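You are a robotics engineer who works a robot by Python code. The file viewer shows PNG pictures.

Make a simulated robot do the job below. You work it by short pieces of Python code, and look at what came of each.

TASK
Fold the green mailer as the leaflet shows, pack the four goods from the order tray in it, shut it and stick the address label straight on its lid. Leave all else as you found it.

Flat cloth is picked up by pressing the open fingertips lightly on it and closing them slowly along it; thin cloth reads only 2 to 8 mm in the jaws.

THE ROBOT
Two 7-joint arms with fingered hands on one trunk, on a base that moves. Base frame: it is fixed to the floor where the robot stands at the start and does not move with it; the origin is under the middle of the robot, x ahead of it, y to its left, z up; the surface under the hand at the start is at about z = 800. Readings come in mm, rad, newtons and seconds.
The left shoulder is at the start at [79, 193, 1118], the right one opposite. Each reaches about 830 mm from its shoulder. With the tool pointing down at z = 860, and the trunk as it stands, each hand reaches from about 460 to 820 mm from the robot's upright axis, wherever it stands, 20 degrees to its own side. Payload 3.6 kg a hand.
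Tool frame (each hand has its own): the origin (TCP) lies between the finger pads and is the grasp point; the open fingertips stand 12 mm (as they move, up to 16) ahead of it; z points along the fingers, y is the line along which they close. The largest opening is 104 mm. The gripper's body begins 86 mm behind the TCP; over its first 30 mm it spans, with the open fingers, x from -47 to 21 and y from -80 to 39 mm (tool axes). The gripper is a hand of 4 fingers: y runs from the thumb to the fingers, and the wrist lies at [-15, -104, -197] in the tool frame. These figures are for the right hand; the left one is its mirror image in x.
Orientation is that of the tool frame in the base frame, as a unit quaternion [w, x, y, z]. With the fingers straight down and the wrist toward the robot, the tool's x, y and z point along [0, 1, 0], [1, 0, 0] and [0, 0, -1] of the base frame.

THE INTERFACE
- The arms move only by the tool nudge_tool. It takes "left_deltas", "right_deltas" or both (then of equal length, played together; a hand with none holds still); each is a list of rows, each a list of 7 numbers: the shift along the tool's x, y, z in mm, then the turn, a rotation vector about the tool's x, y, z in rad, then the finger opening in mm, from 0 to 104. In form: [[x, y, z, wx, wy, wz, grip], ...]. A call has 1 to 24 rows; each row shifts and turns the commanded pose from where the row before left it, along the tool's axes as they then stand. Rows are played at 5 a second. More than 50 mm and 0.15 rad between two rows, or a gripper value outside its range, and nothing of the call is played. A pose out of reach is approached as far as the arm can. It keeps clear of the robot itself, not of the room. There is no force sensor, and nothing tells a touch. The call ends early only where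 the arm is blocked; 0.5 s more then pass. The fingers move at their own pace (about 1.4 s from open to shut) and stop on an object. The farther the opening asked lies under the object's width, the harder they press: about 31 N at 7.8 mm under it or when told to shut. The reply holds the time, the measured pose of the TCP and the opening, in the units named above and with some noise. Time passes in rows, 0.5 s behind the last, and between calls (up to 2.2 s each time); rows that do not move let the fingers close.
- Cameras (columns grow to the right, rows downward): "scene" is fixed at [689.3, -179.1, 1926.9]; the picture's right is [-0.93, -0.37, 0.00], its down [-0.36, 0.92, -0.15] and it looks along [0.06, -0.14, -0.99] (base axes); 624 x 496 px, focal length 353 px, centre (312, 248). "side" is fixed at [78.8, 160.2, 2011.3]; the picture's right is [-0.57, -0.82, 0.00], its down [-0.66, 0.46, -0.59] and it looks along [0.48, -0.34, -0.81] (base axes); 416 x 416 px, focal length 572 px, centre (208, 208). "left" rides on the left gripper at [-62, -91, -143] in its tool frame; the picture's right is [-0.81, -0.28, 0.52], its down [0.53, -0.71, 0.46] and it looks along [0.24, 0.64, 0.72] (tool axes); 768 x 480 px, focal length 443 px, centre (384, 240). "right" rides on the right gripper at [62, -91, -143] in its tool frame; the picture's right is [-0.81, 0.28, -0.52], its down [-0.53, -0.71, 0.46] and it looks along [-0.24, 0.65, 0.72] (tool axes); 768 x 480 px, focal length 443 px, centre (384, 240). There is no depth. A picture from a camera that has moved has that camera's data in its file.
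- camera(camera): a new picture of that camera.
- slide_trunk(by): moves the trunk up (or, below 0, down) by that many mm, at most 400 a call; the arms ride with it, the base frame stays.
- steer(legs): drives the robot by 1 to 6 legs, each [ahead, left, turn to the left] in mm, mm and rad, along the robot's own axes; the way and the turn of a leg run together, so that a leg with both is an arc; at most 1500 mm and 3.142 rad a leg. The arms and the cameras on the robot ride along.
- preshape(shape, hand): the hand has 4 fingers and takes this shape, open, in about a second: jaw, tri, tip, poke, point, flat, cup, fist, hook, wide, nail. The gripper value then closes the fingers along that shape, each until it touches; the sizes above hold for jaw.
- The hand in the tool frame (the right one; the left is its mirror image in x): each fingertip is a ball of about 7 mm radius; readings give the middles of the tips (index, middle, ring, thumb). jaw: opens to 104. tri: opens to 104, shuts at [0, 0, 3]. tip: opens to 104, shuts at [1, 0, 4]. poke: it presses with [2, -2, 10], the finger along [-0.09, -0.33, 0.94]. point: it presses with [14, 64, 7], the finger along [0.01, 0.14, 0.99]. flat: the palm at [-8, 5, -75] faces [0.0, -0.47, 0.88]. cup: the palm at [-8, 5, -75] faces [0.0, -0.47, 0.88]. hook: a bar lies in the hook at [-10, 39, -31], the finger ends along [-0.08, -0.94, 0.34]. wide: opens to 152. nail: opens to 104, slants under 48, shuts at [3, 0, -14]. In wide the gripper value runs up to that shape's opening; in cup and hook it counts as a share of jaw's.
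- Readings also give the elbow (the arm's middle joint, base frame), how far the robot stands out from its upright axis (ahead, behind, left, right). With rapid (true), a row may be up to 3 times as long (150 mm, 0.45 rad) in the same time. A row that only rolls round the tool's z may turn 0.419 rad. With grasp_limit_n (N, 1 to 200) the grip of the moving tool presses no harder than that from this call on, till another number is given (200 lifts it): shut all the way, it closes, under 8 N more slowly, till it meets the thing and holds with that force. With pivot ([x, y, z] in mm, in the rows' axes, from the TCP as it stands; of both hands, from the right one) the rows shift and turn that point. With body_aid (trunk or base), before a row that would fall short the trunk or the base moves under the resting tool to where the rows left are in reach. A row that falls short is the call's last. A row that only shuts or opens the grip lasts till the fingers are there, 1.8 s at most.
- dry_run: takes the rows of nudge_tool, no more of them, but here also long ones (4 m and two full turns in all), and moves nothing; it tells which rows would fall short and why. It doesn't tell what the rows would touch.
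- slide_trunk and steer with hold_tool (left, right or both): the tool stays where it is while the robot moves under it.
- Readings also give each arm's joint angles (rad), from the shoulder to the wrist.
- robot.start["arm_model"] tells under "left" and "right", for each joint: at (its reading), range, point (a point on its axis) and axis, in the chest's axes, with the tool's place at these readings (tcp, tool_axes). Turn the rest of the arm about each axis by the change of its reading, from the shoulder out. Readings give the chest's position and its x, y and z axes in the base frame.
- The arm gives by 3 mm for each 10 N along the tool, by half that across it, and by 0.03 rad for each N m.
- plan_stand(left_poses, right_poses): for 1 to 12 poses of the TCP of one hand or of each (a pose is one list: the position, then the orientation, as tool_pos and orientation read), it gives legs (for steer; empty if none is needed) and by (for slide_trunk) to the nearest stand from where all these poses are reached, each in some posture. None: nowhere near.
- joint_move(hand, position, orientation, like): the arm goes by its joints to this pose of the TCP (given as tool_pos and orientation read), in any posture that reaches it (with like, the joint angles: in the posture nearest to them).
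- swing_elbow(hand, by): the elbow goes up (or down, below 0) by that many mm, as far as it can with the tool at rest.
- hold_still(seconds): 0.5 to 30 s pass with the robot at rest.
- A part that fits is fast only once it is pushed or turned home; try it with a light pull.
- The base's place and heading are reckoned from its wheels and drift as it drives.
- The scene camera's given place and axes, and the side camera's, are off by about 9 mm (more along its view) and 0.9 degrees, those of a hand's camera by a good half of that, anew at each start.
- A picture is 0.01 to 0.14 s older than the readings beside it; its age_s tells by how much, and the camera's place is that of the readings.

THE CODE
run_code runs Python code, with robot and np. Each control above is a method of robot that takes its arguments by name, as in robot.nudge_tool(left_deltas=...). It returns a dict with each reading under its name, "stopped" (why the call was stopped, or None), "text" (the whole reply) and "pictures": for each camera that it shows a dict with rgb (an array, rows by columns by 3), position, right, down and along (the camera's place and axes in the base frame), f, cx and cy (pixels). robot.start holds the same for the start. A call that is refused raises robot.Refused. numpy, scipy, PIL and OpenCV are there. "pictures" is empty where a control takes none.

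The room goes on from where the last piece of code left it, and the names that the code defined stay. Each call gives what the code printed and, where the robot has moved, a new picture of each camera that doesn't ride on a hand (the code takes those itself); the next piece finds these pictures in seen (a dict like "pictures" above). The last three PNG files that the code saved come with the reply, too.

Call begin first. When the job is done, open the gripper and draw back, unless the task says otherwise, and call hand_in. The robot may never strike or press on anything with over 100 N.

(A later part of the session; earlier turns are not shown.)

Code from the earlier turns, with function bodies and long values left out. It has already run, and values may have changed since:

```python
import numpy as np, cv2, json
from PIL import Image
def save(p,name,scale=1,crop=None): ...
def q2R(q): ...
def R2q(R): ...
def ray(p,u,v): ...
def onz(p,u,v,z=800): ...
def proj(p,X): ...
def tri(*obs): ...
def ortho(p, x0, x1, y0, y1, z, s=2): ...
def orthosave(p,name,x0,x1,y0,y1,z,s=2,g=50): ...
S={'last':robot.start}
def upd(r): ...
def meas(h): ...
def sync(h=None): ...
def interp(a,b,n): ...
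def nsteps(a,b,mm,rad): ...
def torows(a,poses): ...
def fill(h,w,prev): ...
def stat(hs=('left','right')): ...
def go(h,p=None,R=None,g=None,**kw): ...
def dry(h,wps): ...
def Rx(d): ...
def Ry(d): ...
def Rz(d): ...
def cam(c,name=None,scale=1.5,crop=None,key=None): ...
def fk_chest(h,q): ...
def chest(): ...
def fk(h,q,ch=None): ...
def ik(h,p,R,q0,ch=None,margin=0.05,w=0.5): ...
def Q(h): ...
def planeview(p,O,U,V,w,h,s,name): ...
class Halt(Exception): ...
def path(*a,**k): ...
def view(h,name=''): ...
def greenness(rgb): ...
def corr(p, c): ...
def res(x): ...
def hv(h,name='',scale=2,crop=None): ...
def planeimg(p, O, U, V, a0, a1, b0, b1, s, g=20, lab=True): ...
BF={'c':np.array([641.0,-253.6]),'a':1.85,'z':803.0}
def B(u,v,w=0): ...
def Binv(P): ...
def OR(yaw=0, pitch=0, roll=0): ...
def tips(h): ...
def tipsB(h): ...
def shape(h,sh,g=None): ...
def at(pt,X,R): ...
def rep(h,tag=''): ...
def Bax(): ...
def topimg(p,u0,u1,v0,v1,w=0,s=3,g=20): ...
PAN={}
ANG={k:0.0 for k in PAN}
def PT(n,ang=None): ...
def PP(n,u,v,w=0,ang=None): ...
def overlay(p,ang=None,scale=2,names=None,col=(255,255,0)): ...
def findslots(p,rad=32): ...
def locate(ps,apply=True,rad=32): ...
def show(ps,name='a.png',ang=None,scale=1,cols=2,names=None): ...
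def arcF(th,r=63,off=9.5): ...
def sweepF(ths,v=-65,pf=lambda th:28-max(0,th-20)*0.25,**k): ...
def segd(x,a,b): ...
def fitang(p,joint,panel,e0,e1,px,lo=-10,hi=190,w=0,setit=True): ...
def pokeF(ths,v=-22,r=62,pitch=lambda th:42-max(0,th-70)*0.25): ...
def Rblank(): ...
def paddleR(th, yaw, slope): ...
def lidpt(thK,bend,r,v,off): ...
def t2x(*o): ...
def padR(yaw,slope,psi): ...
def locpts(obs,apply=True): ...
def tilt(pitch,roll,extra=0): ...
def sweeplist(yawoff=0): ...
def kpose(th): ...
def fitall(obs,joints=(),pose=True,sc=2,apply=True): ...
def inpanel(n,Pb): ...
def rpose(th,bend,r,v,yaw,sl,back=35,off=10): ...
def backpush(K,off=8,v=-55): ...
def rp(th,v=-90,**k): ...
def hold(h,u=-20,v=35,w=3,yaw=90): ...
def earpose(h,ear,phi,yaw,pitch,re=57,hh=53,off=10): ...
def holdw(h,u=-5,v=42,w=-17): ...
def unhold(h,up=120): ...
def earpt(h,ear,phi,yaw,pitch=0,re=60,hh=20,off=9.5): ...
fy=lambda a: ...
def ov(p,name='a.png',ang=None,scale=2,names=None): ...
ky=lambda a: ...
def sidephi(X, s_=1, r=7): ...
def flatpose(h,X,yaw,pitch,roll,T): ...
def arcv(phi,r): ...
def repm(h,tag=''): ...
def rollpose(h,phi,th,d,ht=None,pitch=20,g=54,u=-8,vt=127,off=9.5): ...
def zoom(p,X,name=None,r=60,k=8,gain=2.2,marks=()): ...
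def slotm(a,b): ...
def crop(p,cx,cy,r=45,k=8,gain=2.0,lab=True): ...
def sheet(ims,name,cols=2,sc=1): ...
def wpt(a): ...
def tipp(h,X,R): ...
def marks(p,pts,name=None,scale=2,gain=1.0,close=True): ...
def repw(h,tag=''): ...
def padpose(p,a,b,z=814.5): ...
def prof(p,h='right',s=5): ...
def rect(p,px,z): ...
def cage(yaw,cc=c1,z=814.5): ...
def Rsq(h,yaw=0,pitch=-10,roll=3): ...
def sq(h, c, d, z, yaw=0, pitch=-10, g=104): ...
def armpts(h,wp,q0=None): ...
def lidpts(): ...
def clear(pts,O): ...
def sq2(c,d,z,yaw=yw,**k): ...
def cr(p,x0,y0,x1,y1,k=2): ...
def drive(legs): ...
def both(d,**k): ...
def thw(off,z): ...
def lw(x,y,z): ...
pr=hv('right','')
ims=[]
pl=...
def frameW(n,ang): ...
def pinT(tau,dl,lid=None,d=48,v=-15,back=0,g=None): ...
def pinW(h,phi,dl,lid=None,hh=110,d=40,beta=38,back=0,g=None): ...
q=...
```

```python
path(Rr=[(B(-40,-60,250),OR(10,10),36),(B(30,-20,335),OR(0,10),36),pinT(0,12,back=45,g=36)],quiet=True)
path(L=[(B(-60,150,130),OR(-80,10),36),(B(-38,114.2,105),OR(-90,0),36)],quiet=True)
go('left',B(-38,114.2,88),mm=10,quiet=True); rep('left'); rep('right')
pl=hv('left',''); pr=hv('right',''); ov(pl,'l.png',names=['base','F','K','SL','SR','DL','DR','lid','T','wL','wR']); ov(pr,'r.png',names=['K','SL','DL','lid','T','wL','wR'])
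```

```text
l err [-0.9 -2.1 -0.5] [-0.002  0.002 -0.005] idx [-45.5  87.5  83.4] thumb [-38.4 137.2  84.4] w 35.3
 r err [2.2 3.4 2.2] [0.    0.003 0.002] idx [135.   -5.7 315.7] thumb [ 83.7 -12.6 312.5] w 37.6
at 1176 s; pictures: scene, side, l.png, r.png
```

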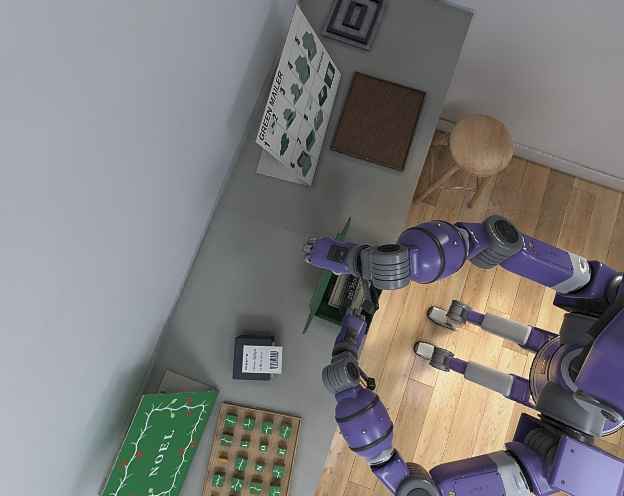

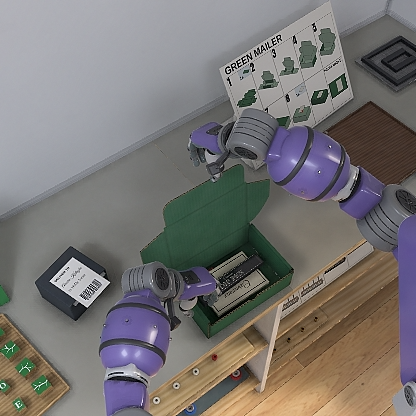

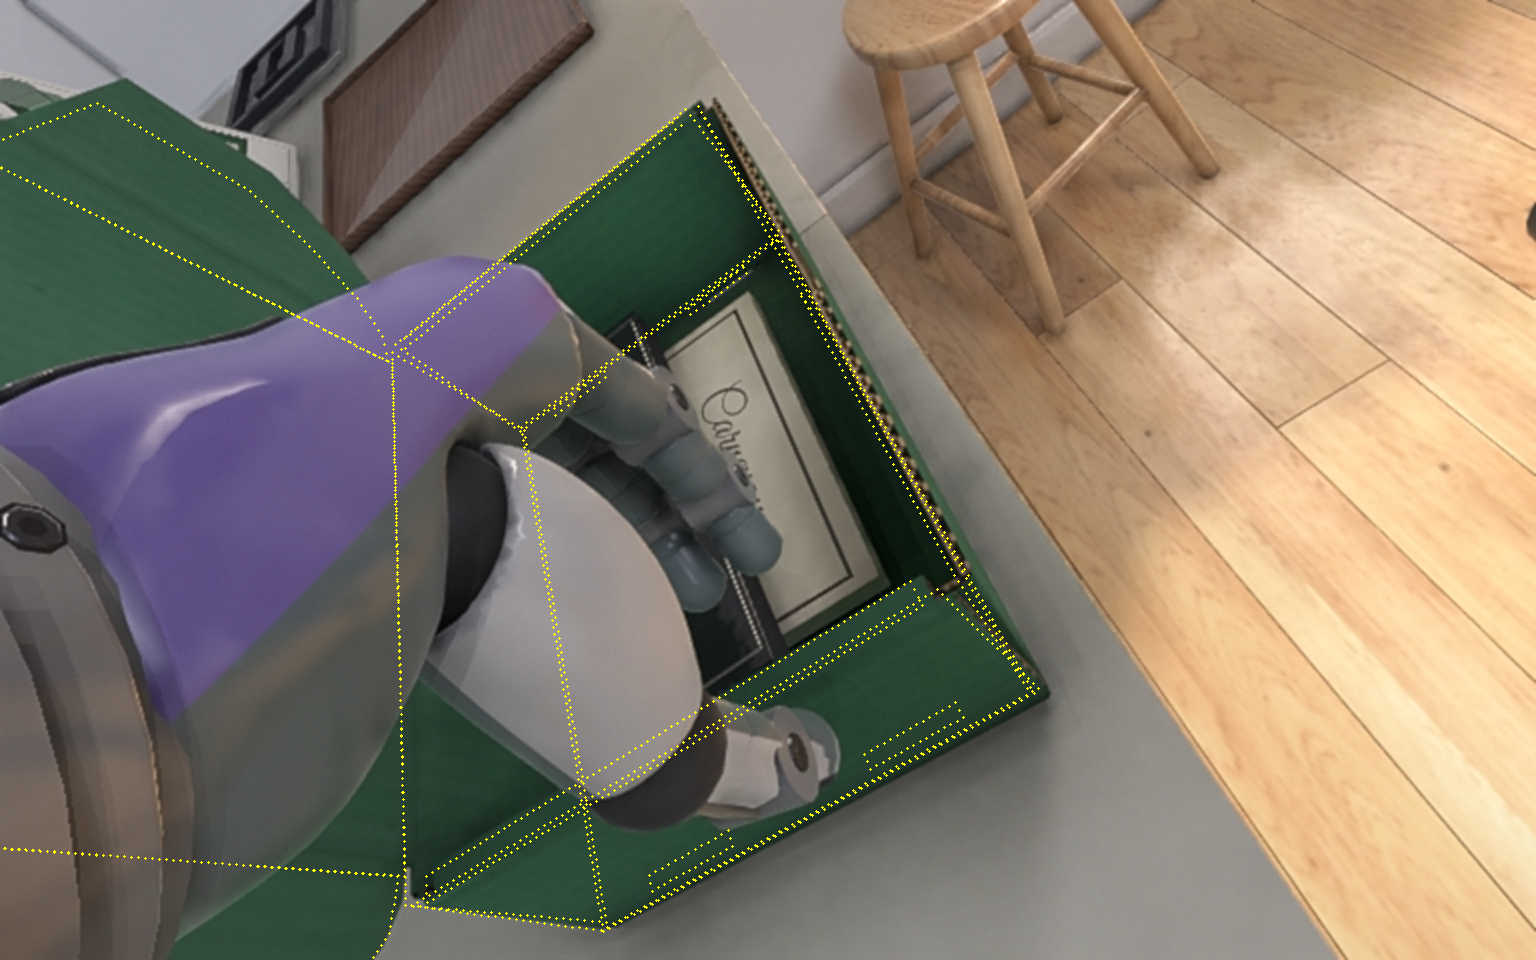

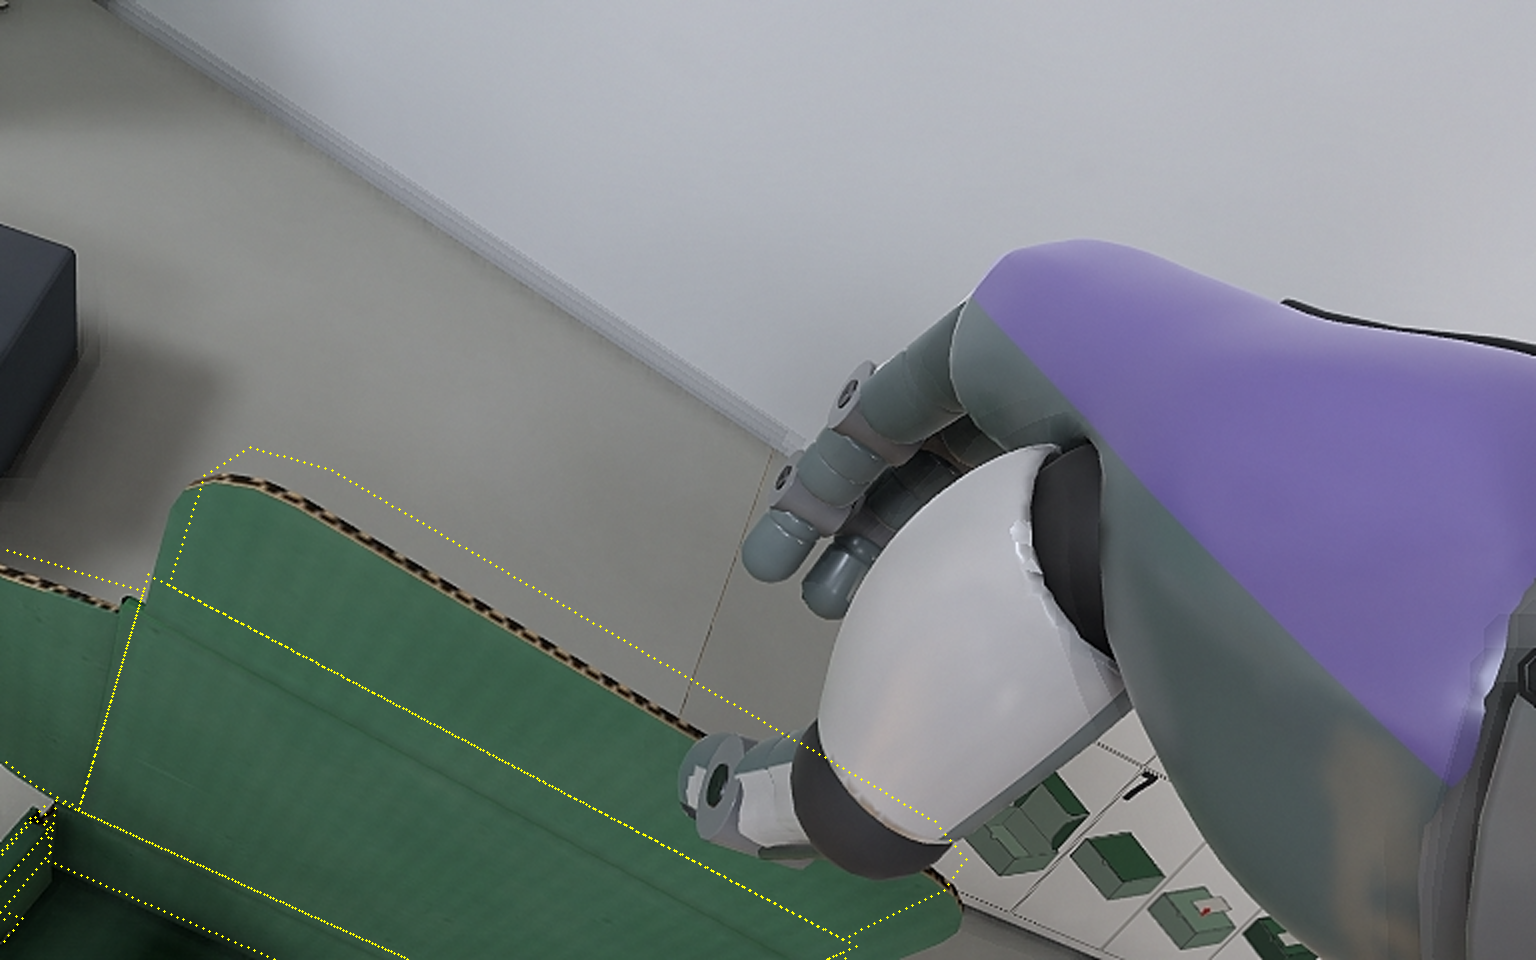

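```python
fitang(pr,'lid','lid',(298.6,100),(298.6,-100),(300/2,702/2),lo=-15,hi=15,w=1.5)
fitang(pr,'T','T',(365,80),(365,-80),(500/2,612/2),lo=-15,hi=15)
fitang(pl,'wR','wR',(269,-170.5),(269.1,-170.5),(126/2,78/2),lo=-15,hi=25)
go('left',B(-38,115.5,62),mm=8,quiet=True); go('left',g=0,quiet=True,grasp_limit_n=22); rep('left'); print(S['last']['left_fingertips'])
pl=hv('left',''); ov(pl,'l.png',names=['base','F','K','SL','SR','DL','DR','lid','T','wL','wR']); ov(pr,'r.png',names=['K','SL','DL','lid','T','wL','wR'])
```

```text
lid angle -0.5 resid 0.1
T angle -3.0 resid 0.2
wR angle 11.0 resid 3.4
 l err [-2.3 -1.6 -0.5] [-0.006 -0.    -0.005] idx [-46.1 107.8  57.6] thumb [-40.6 127.5  57.9] w 1.6
[[-5.7, 6.2, 3.9], [11.3, 6.9, 3.8], [28.1, 7.3, 1.4], [-0.3, -13.5, 3.5]]
at 1179 s; pictures: scene, side, l.png, r.png
```

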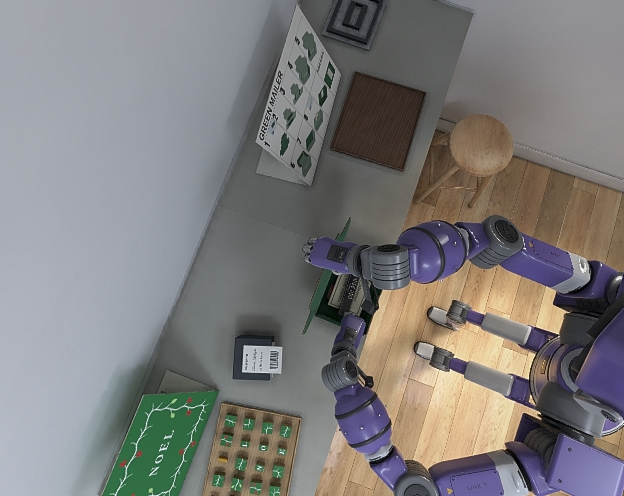

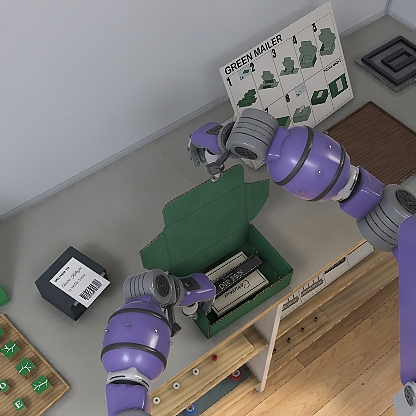

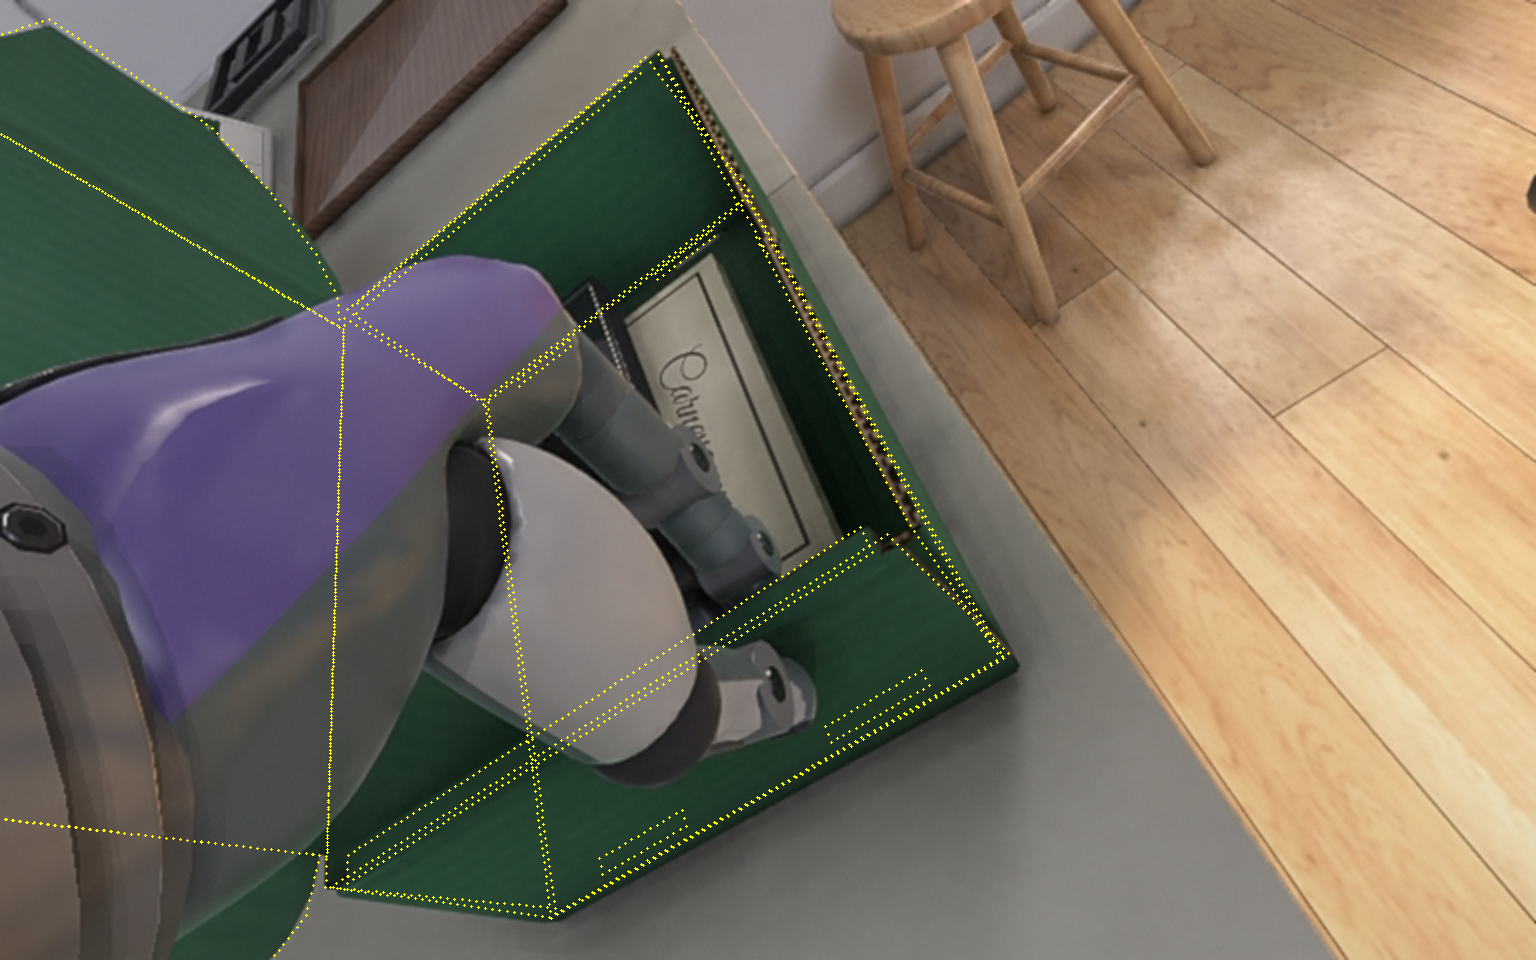

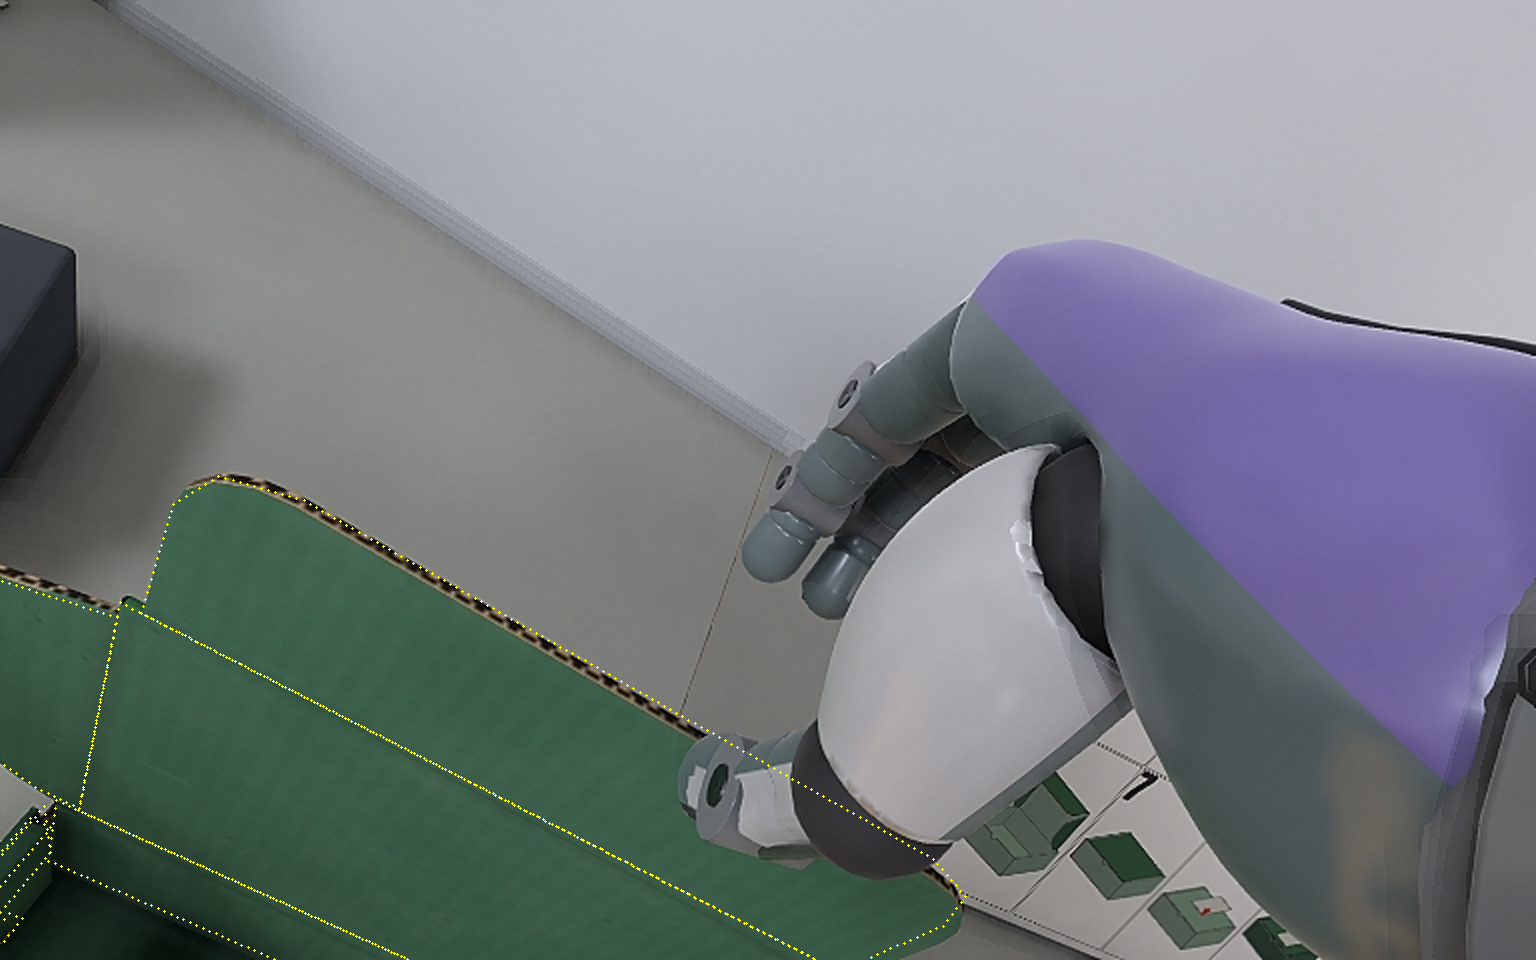

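```python
off=np.array([-2,-2,-2.])
def o_(wp,o=None): return (wp[0]+(off if o is None else o),wp[1],wp[2])
path(Rr=[o_(pinT(-3,10,back=40,g=36)),o_(pinT(-3,10))],mm=10,quiet=True)
go('right',g=0,quiet=True,grasp_limit_n=25); rep('right'); print(S['last']['right_fingertips'])
path(Rr=[o_(pinT(0,18)),o_(pinT(8,25)),o_(pinT(16,25)),o_(pinT(25,25))],mm=4,rad=0.05,quiet=True); rep('right'); rep('left'); print(S['last']['right_fingertips'])
an=dict(ANG); an['T']=25
pl=hv('left',''); pr=hv('right',''); ov(pl,'l.png',an,names=['base','F','K','SL','SR','DL','DR','lid','T','wL','wR']); ov(pr,'r.png',an,names=['K','SL','DL','lid','T','wL','wR'])
```

```text
r err [0.2 1.7 0.4] [ 0.002 -0.002  0.004] idx [101.4  -7.9 266.1] thumb [ 89.2 -15.1 268.2] w 0.0
[[7.3, 2.4, 4.0], [-11.1, 3.5, 3.3], [-28.0, 2.8, 1.1], [0.2, -9.8, 1.4]]
 r err [-2.   0.9  2.3] [-0.002  0.011  0.006] idx [ 75.7  -8.7 266.7] thumb [ 66.4 -16.2 258.5] w 0.0
 l err [-0.9 -0.6  0.7] [-0.006  0.002 -0.005] idx [-46.  108.6  58.3] thumb [-39.1 128.4  59.1] w 0.1
[[7.3, 2.4, 4.0], [-10.2, 2.4, 3.6], [-26.6, 3.1, 1.1], [-0.2, -10.1, 3.3]]
at 1187 s; pictures: scene, side, l.png, r.png
```

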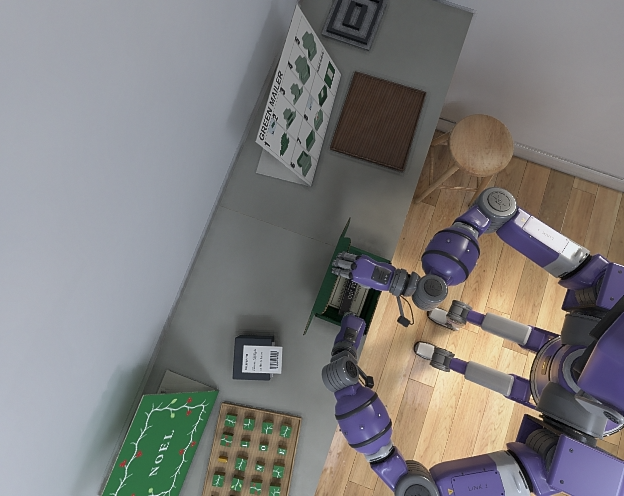

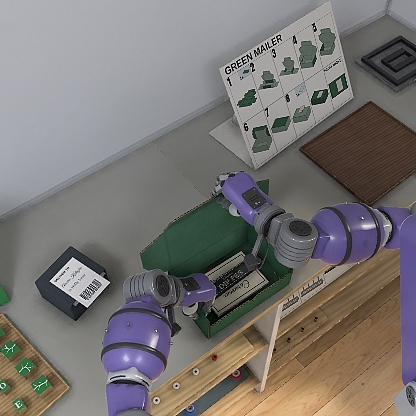

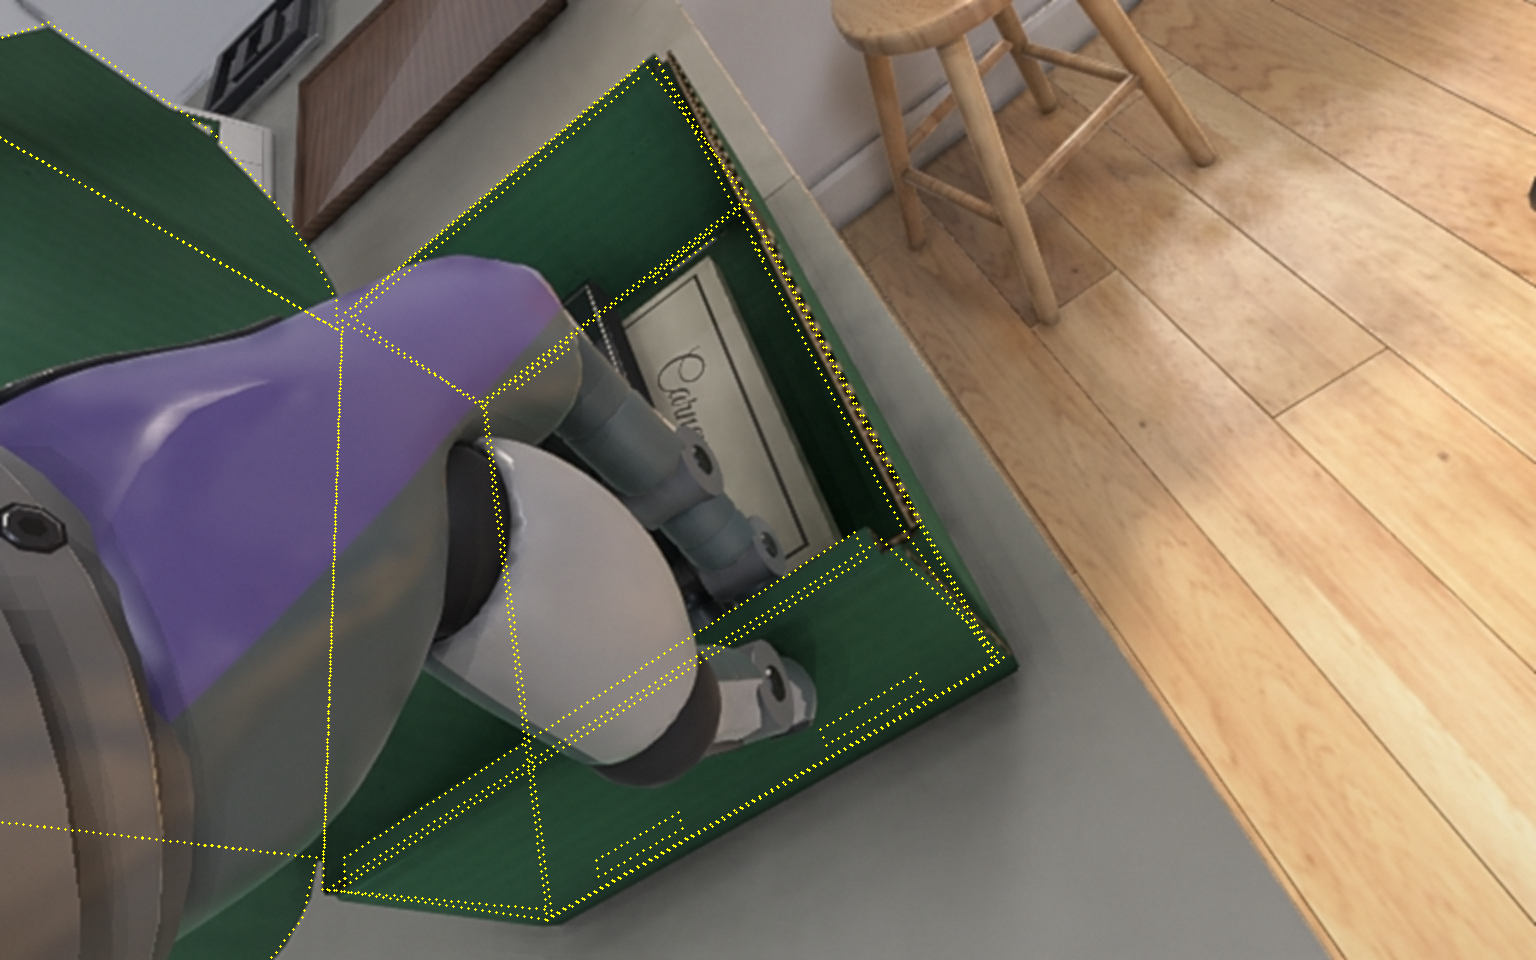

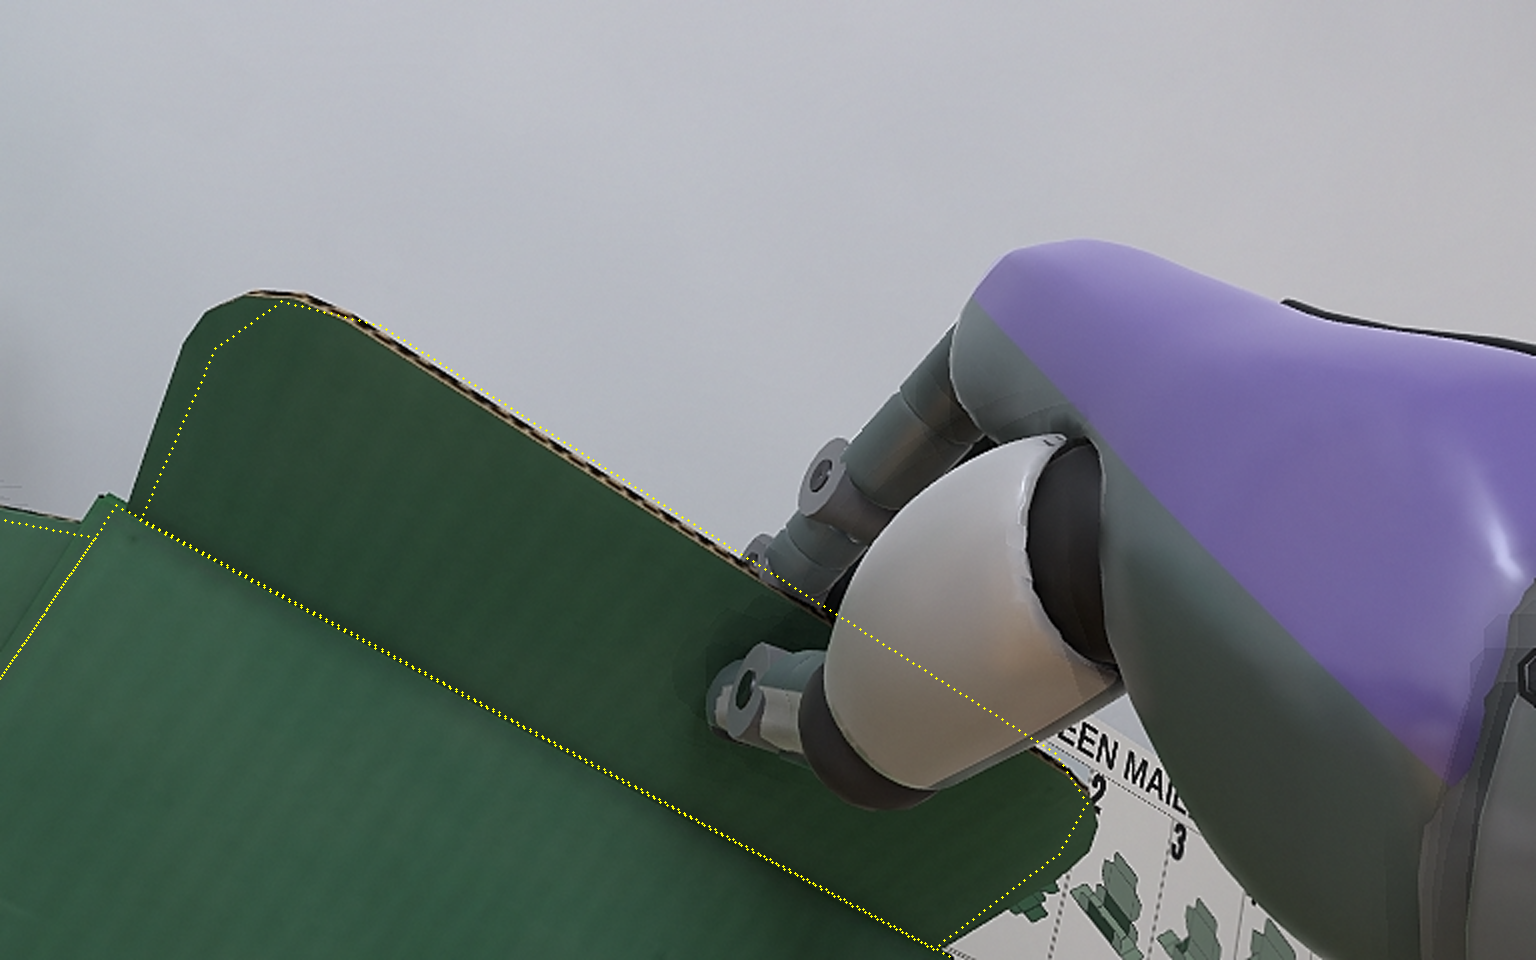

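```python
path(Rr=[o_(pinT(t,dl)) for t,dl in ((33,24),(42,22),(50,20),(58,17),(66,13),(73,10),(80,7))],mm=5,rad=0.06,quiet=True); rep('right'); rep('left'); print(S['last']['right_fingertips'])
an=dict(ANG); an['T']=80
pl=hv('left',''); pr=hv('right',''); ov(pl,'l.png',an,names=['base','F','K','SL','SR','DL','DR','lid','T','wL','wR']); ov(pr,'r.png',an,names=['K','SL','DL','lid','T','wL','wR'])
```

```text
r err [-1.3  1.7  3.9] [-0.005 -0.004  0.005] idx [ 45.4  -8.3 234.7] thumb [ 43.7 -15.4 223.8] w 0.0
 l err [-0.8 -0.6  0.7] [-0.006  0.002 -0.007] idx [-45.9 108.6  58.3] thumb [-39.  128.4  59.1] w 0.1
[[6.8, 0.9, 3.6], [-10.8, 2.2, 3.7], [-28.8, 0.6, 0.4], [-0.2, -10.1, 3.3]]
at 1190 s; pictures: scene, side, l.png, r.png
```

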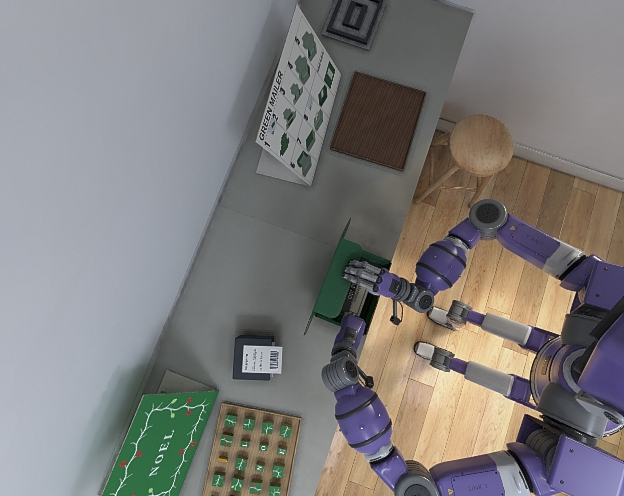

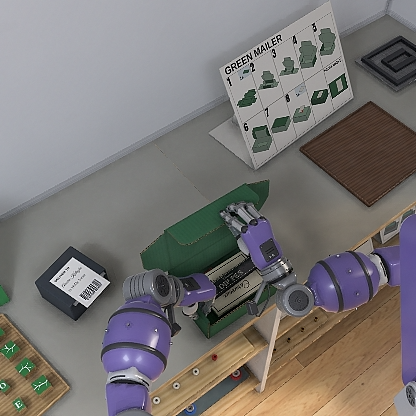

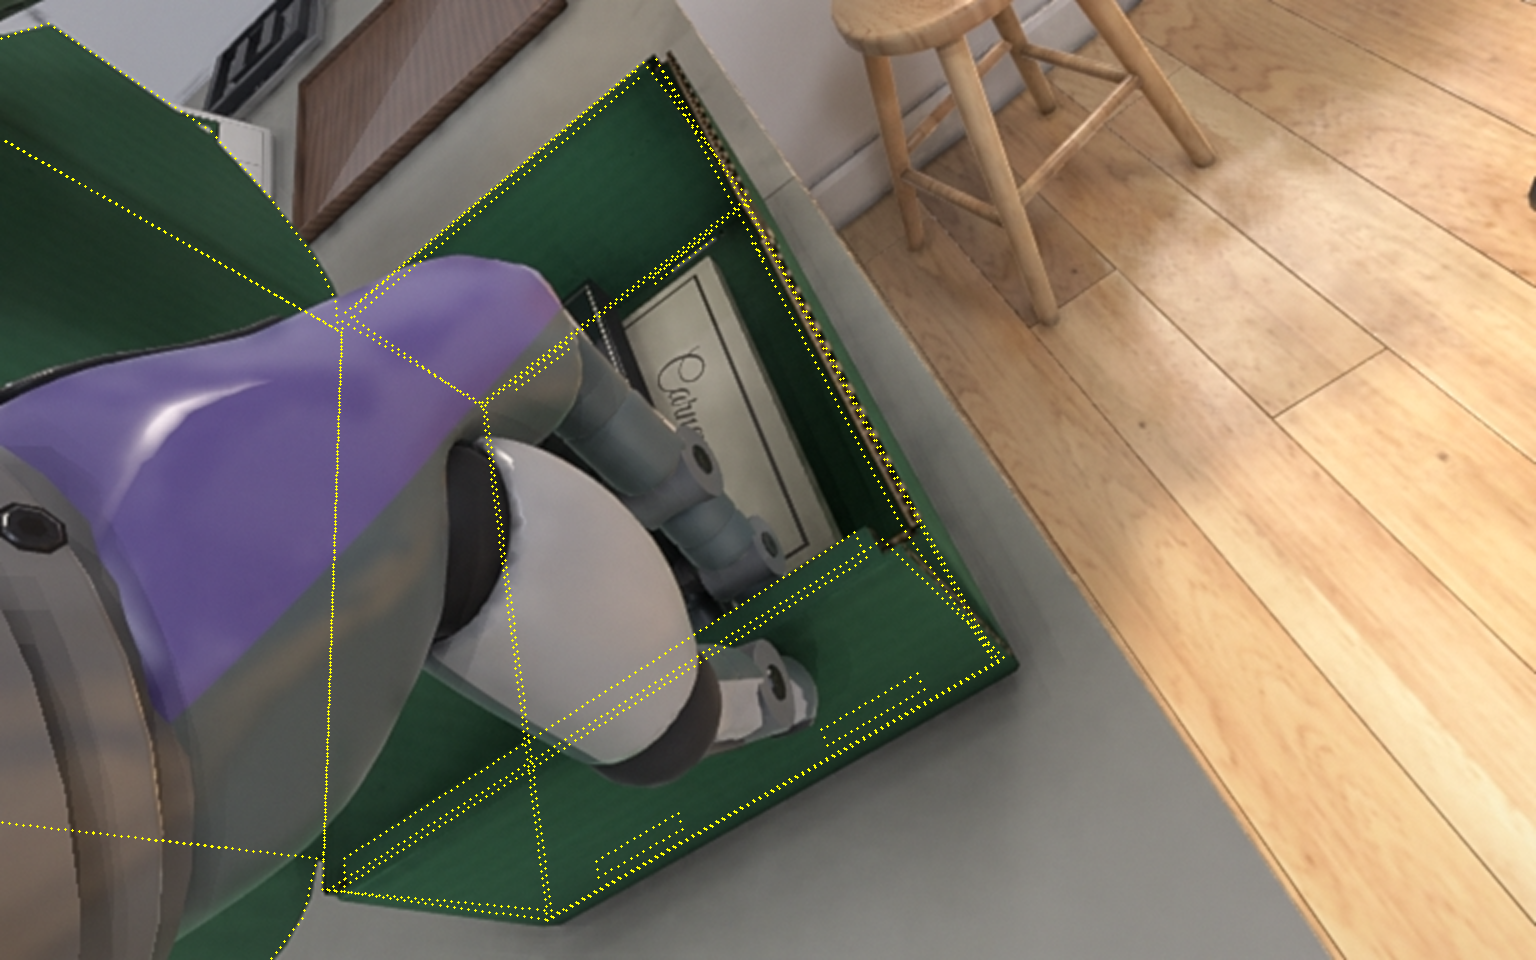

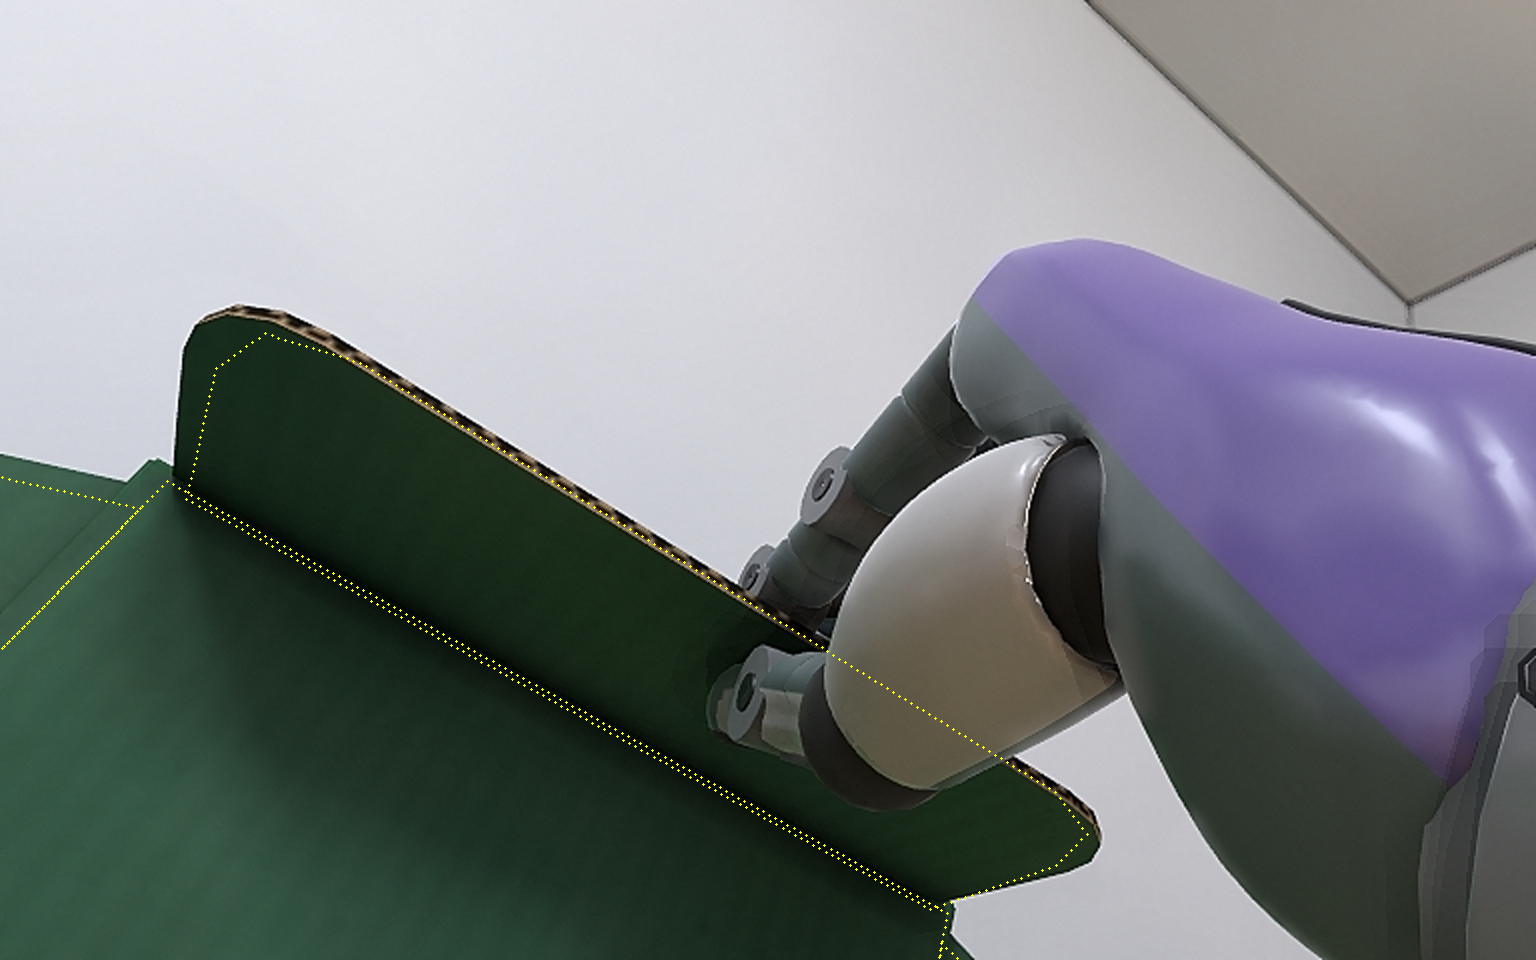

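```python
ANG['T']=80
fitall([(pr,(153,460),'lid',(298.6,107.5,0)),(pr,(957,903),'lid',(298.6,-107.5,0)),(pr,(240,309),'T',(365,80,0)),(pr,(183,350),'T',(343,102.5,1.5)),(pr,(1100,820),'T',(365,-80,0))],joints=('lid','T'),apply=False)
path(Rr=[o_(pinT(t,dl)) for t,dl in ((86,4),(92,2),(97,0))],mm=4,rad=0.06,quiet=True); rep('right')
an=dict(ANG); an['T']=97
pr=hv('right',''); ov(pr,'r.png',an,names=['K','SL','DL','lid','T','wL','wR']); pr97=pr
```

```text
pose [ 565.1 -228.3] -1.54 {'lid': np.float64(4.5), 'T': np.float64(83.0)} res [ -6.  -3.  13.   1.  19.  14. -22.  -1.  -6.  -8.]
 r err [-1.6  2.9  2.3] [-0.007 -0.005  0.005] idx [ 43.6  -7.2 218.9] thumb [ 42.9 -14.1 206.9] w 0.0
at 1192 s; pictures: scene, side, r.png
```

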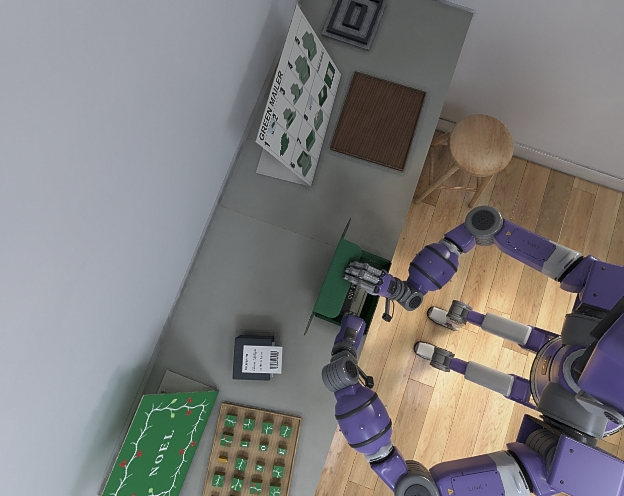

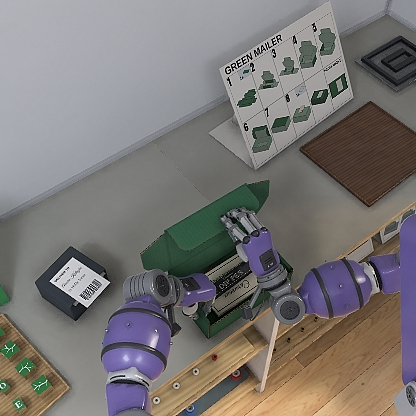

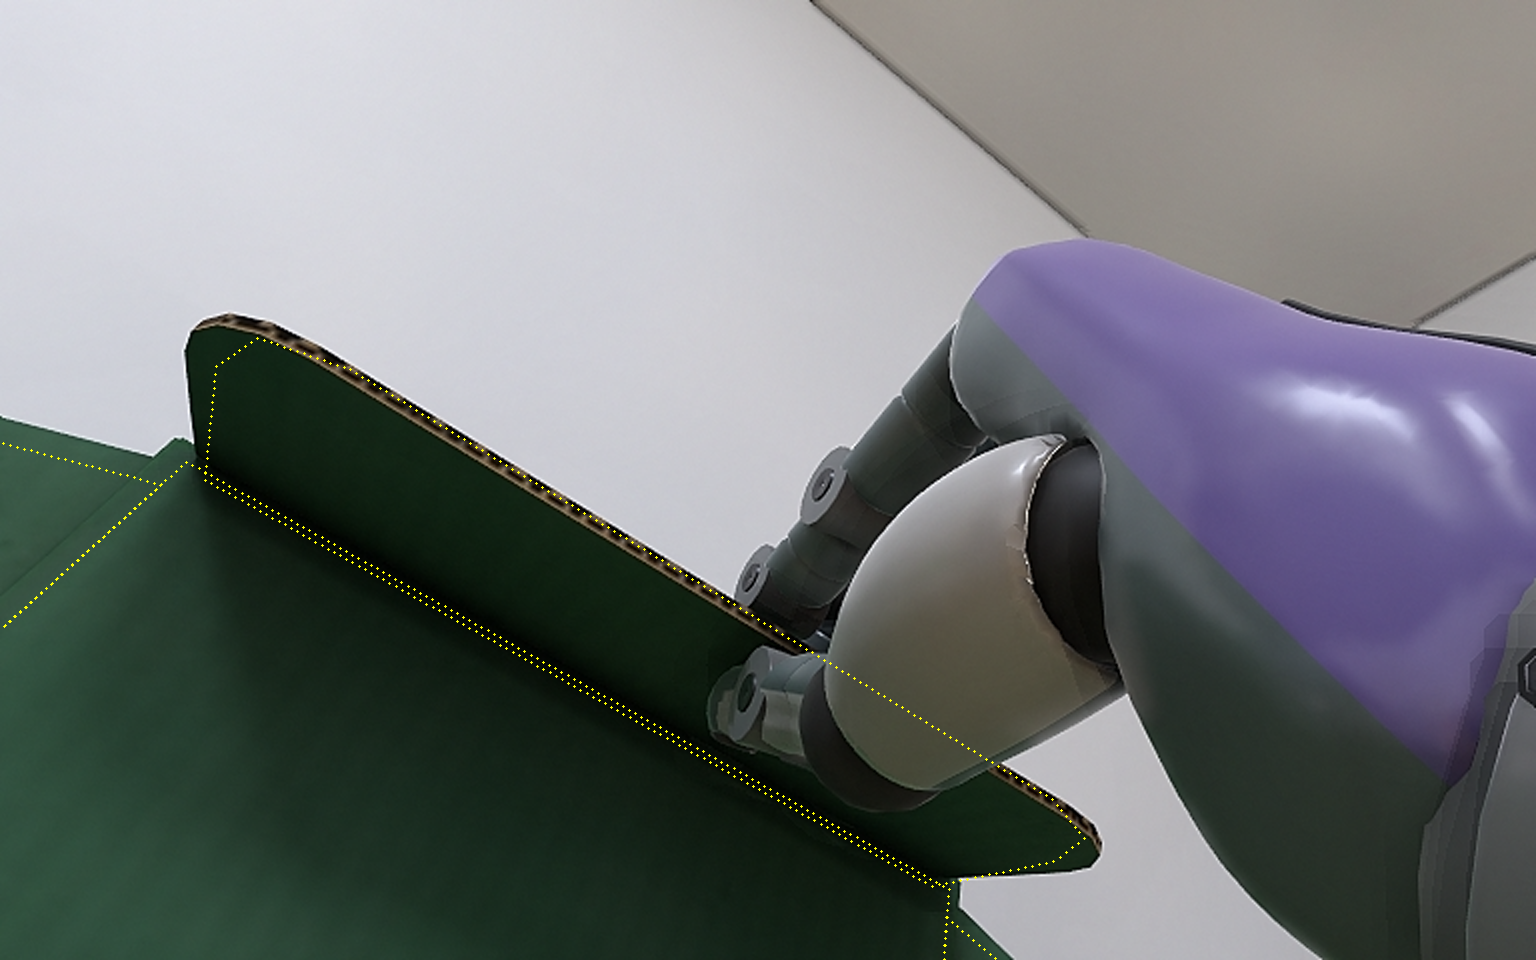

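```python
path(Rr=[o_(pinT(t,dl)) for t,dl in ((88,0),(78,0),(68,0))],mm=5,rad=0.08,quiet=True)
go('right',g=36,quiet=True)
path(Rr=[o_(pinT(68,0,back=50))],mm=10,quiet=True)
pa_=hv('right','')
go('right',B(-60,-110,290),OR(25,40),quiet=True)
pr=hv('right',''); an=dict(ANG); an['T']=68
ov(pa_,'l.png',an,names=['K','SL','DL','lid','T','wL','wR']); ov(pr,'r.png',an,names=['K','SL','DL','lid','T','wL','wR'])
```

```text
at 1198 s; pictures: scene, side, l.png, r.png
```

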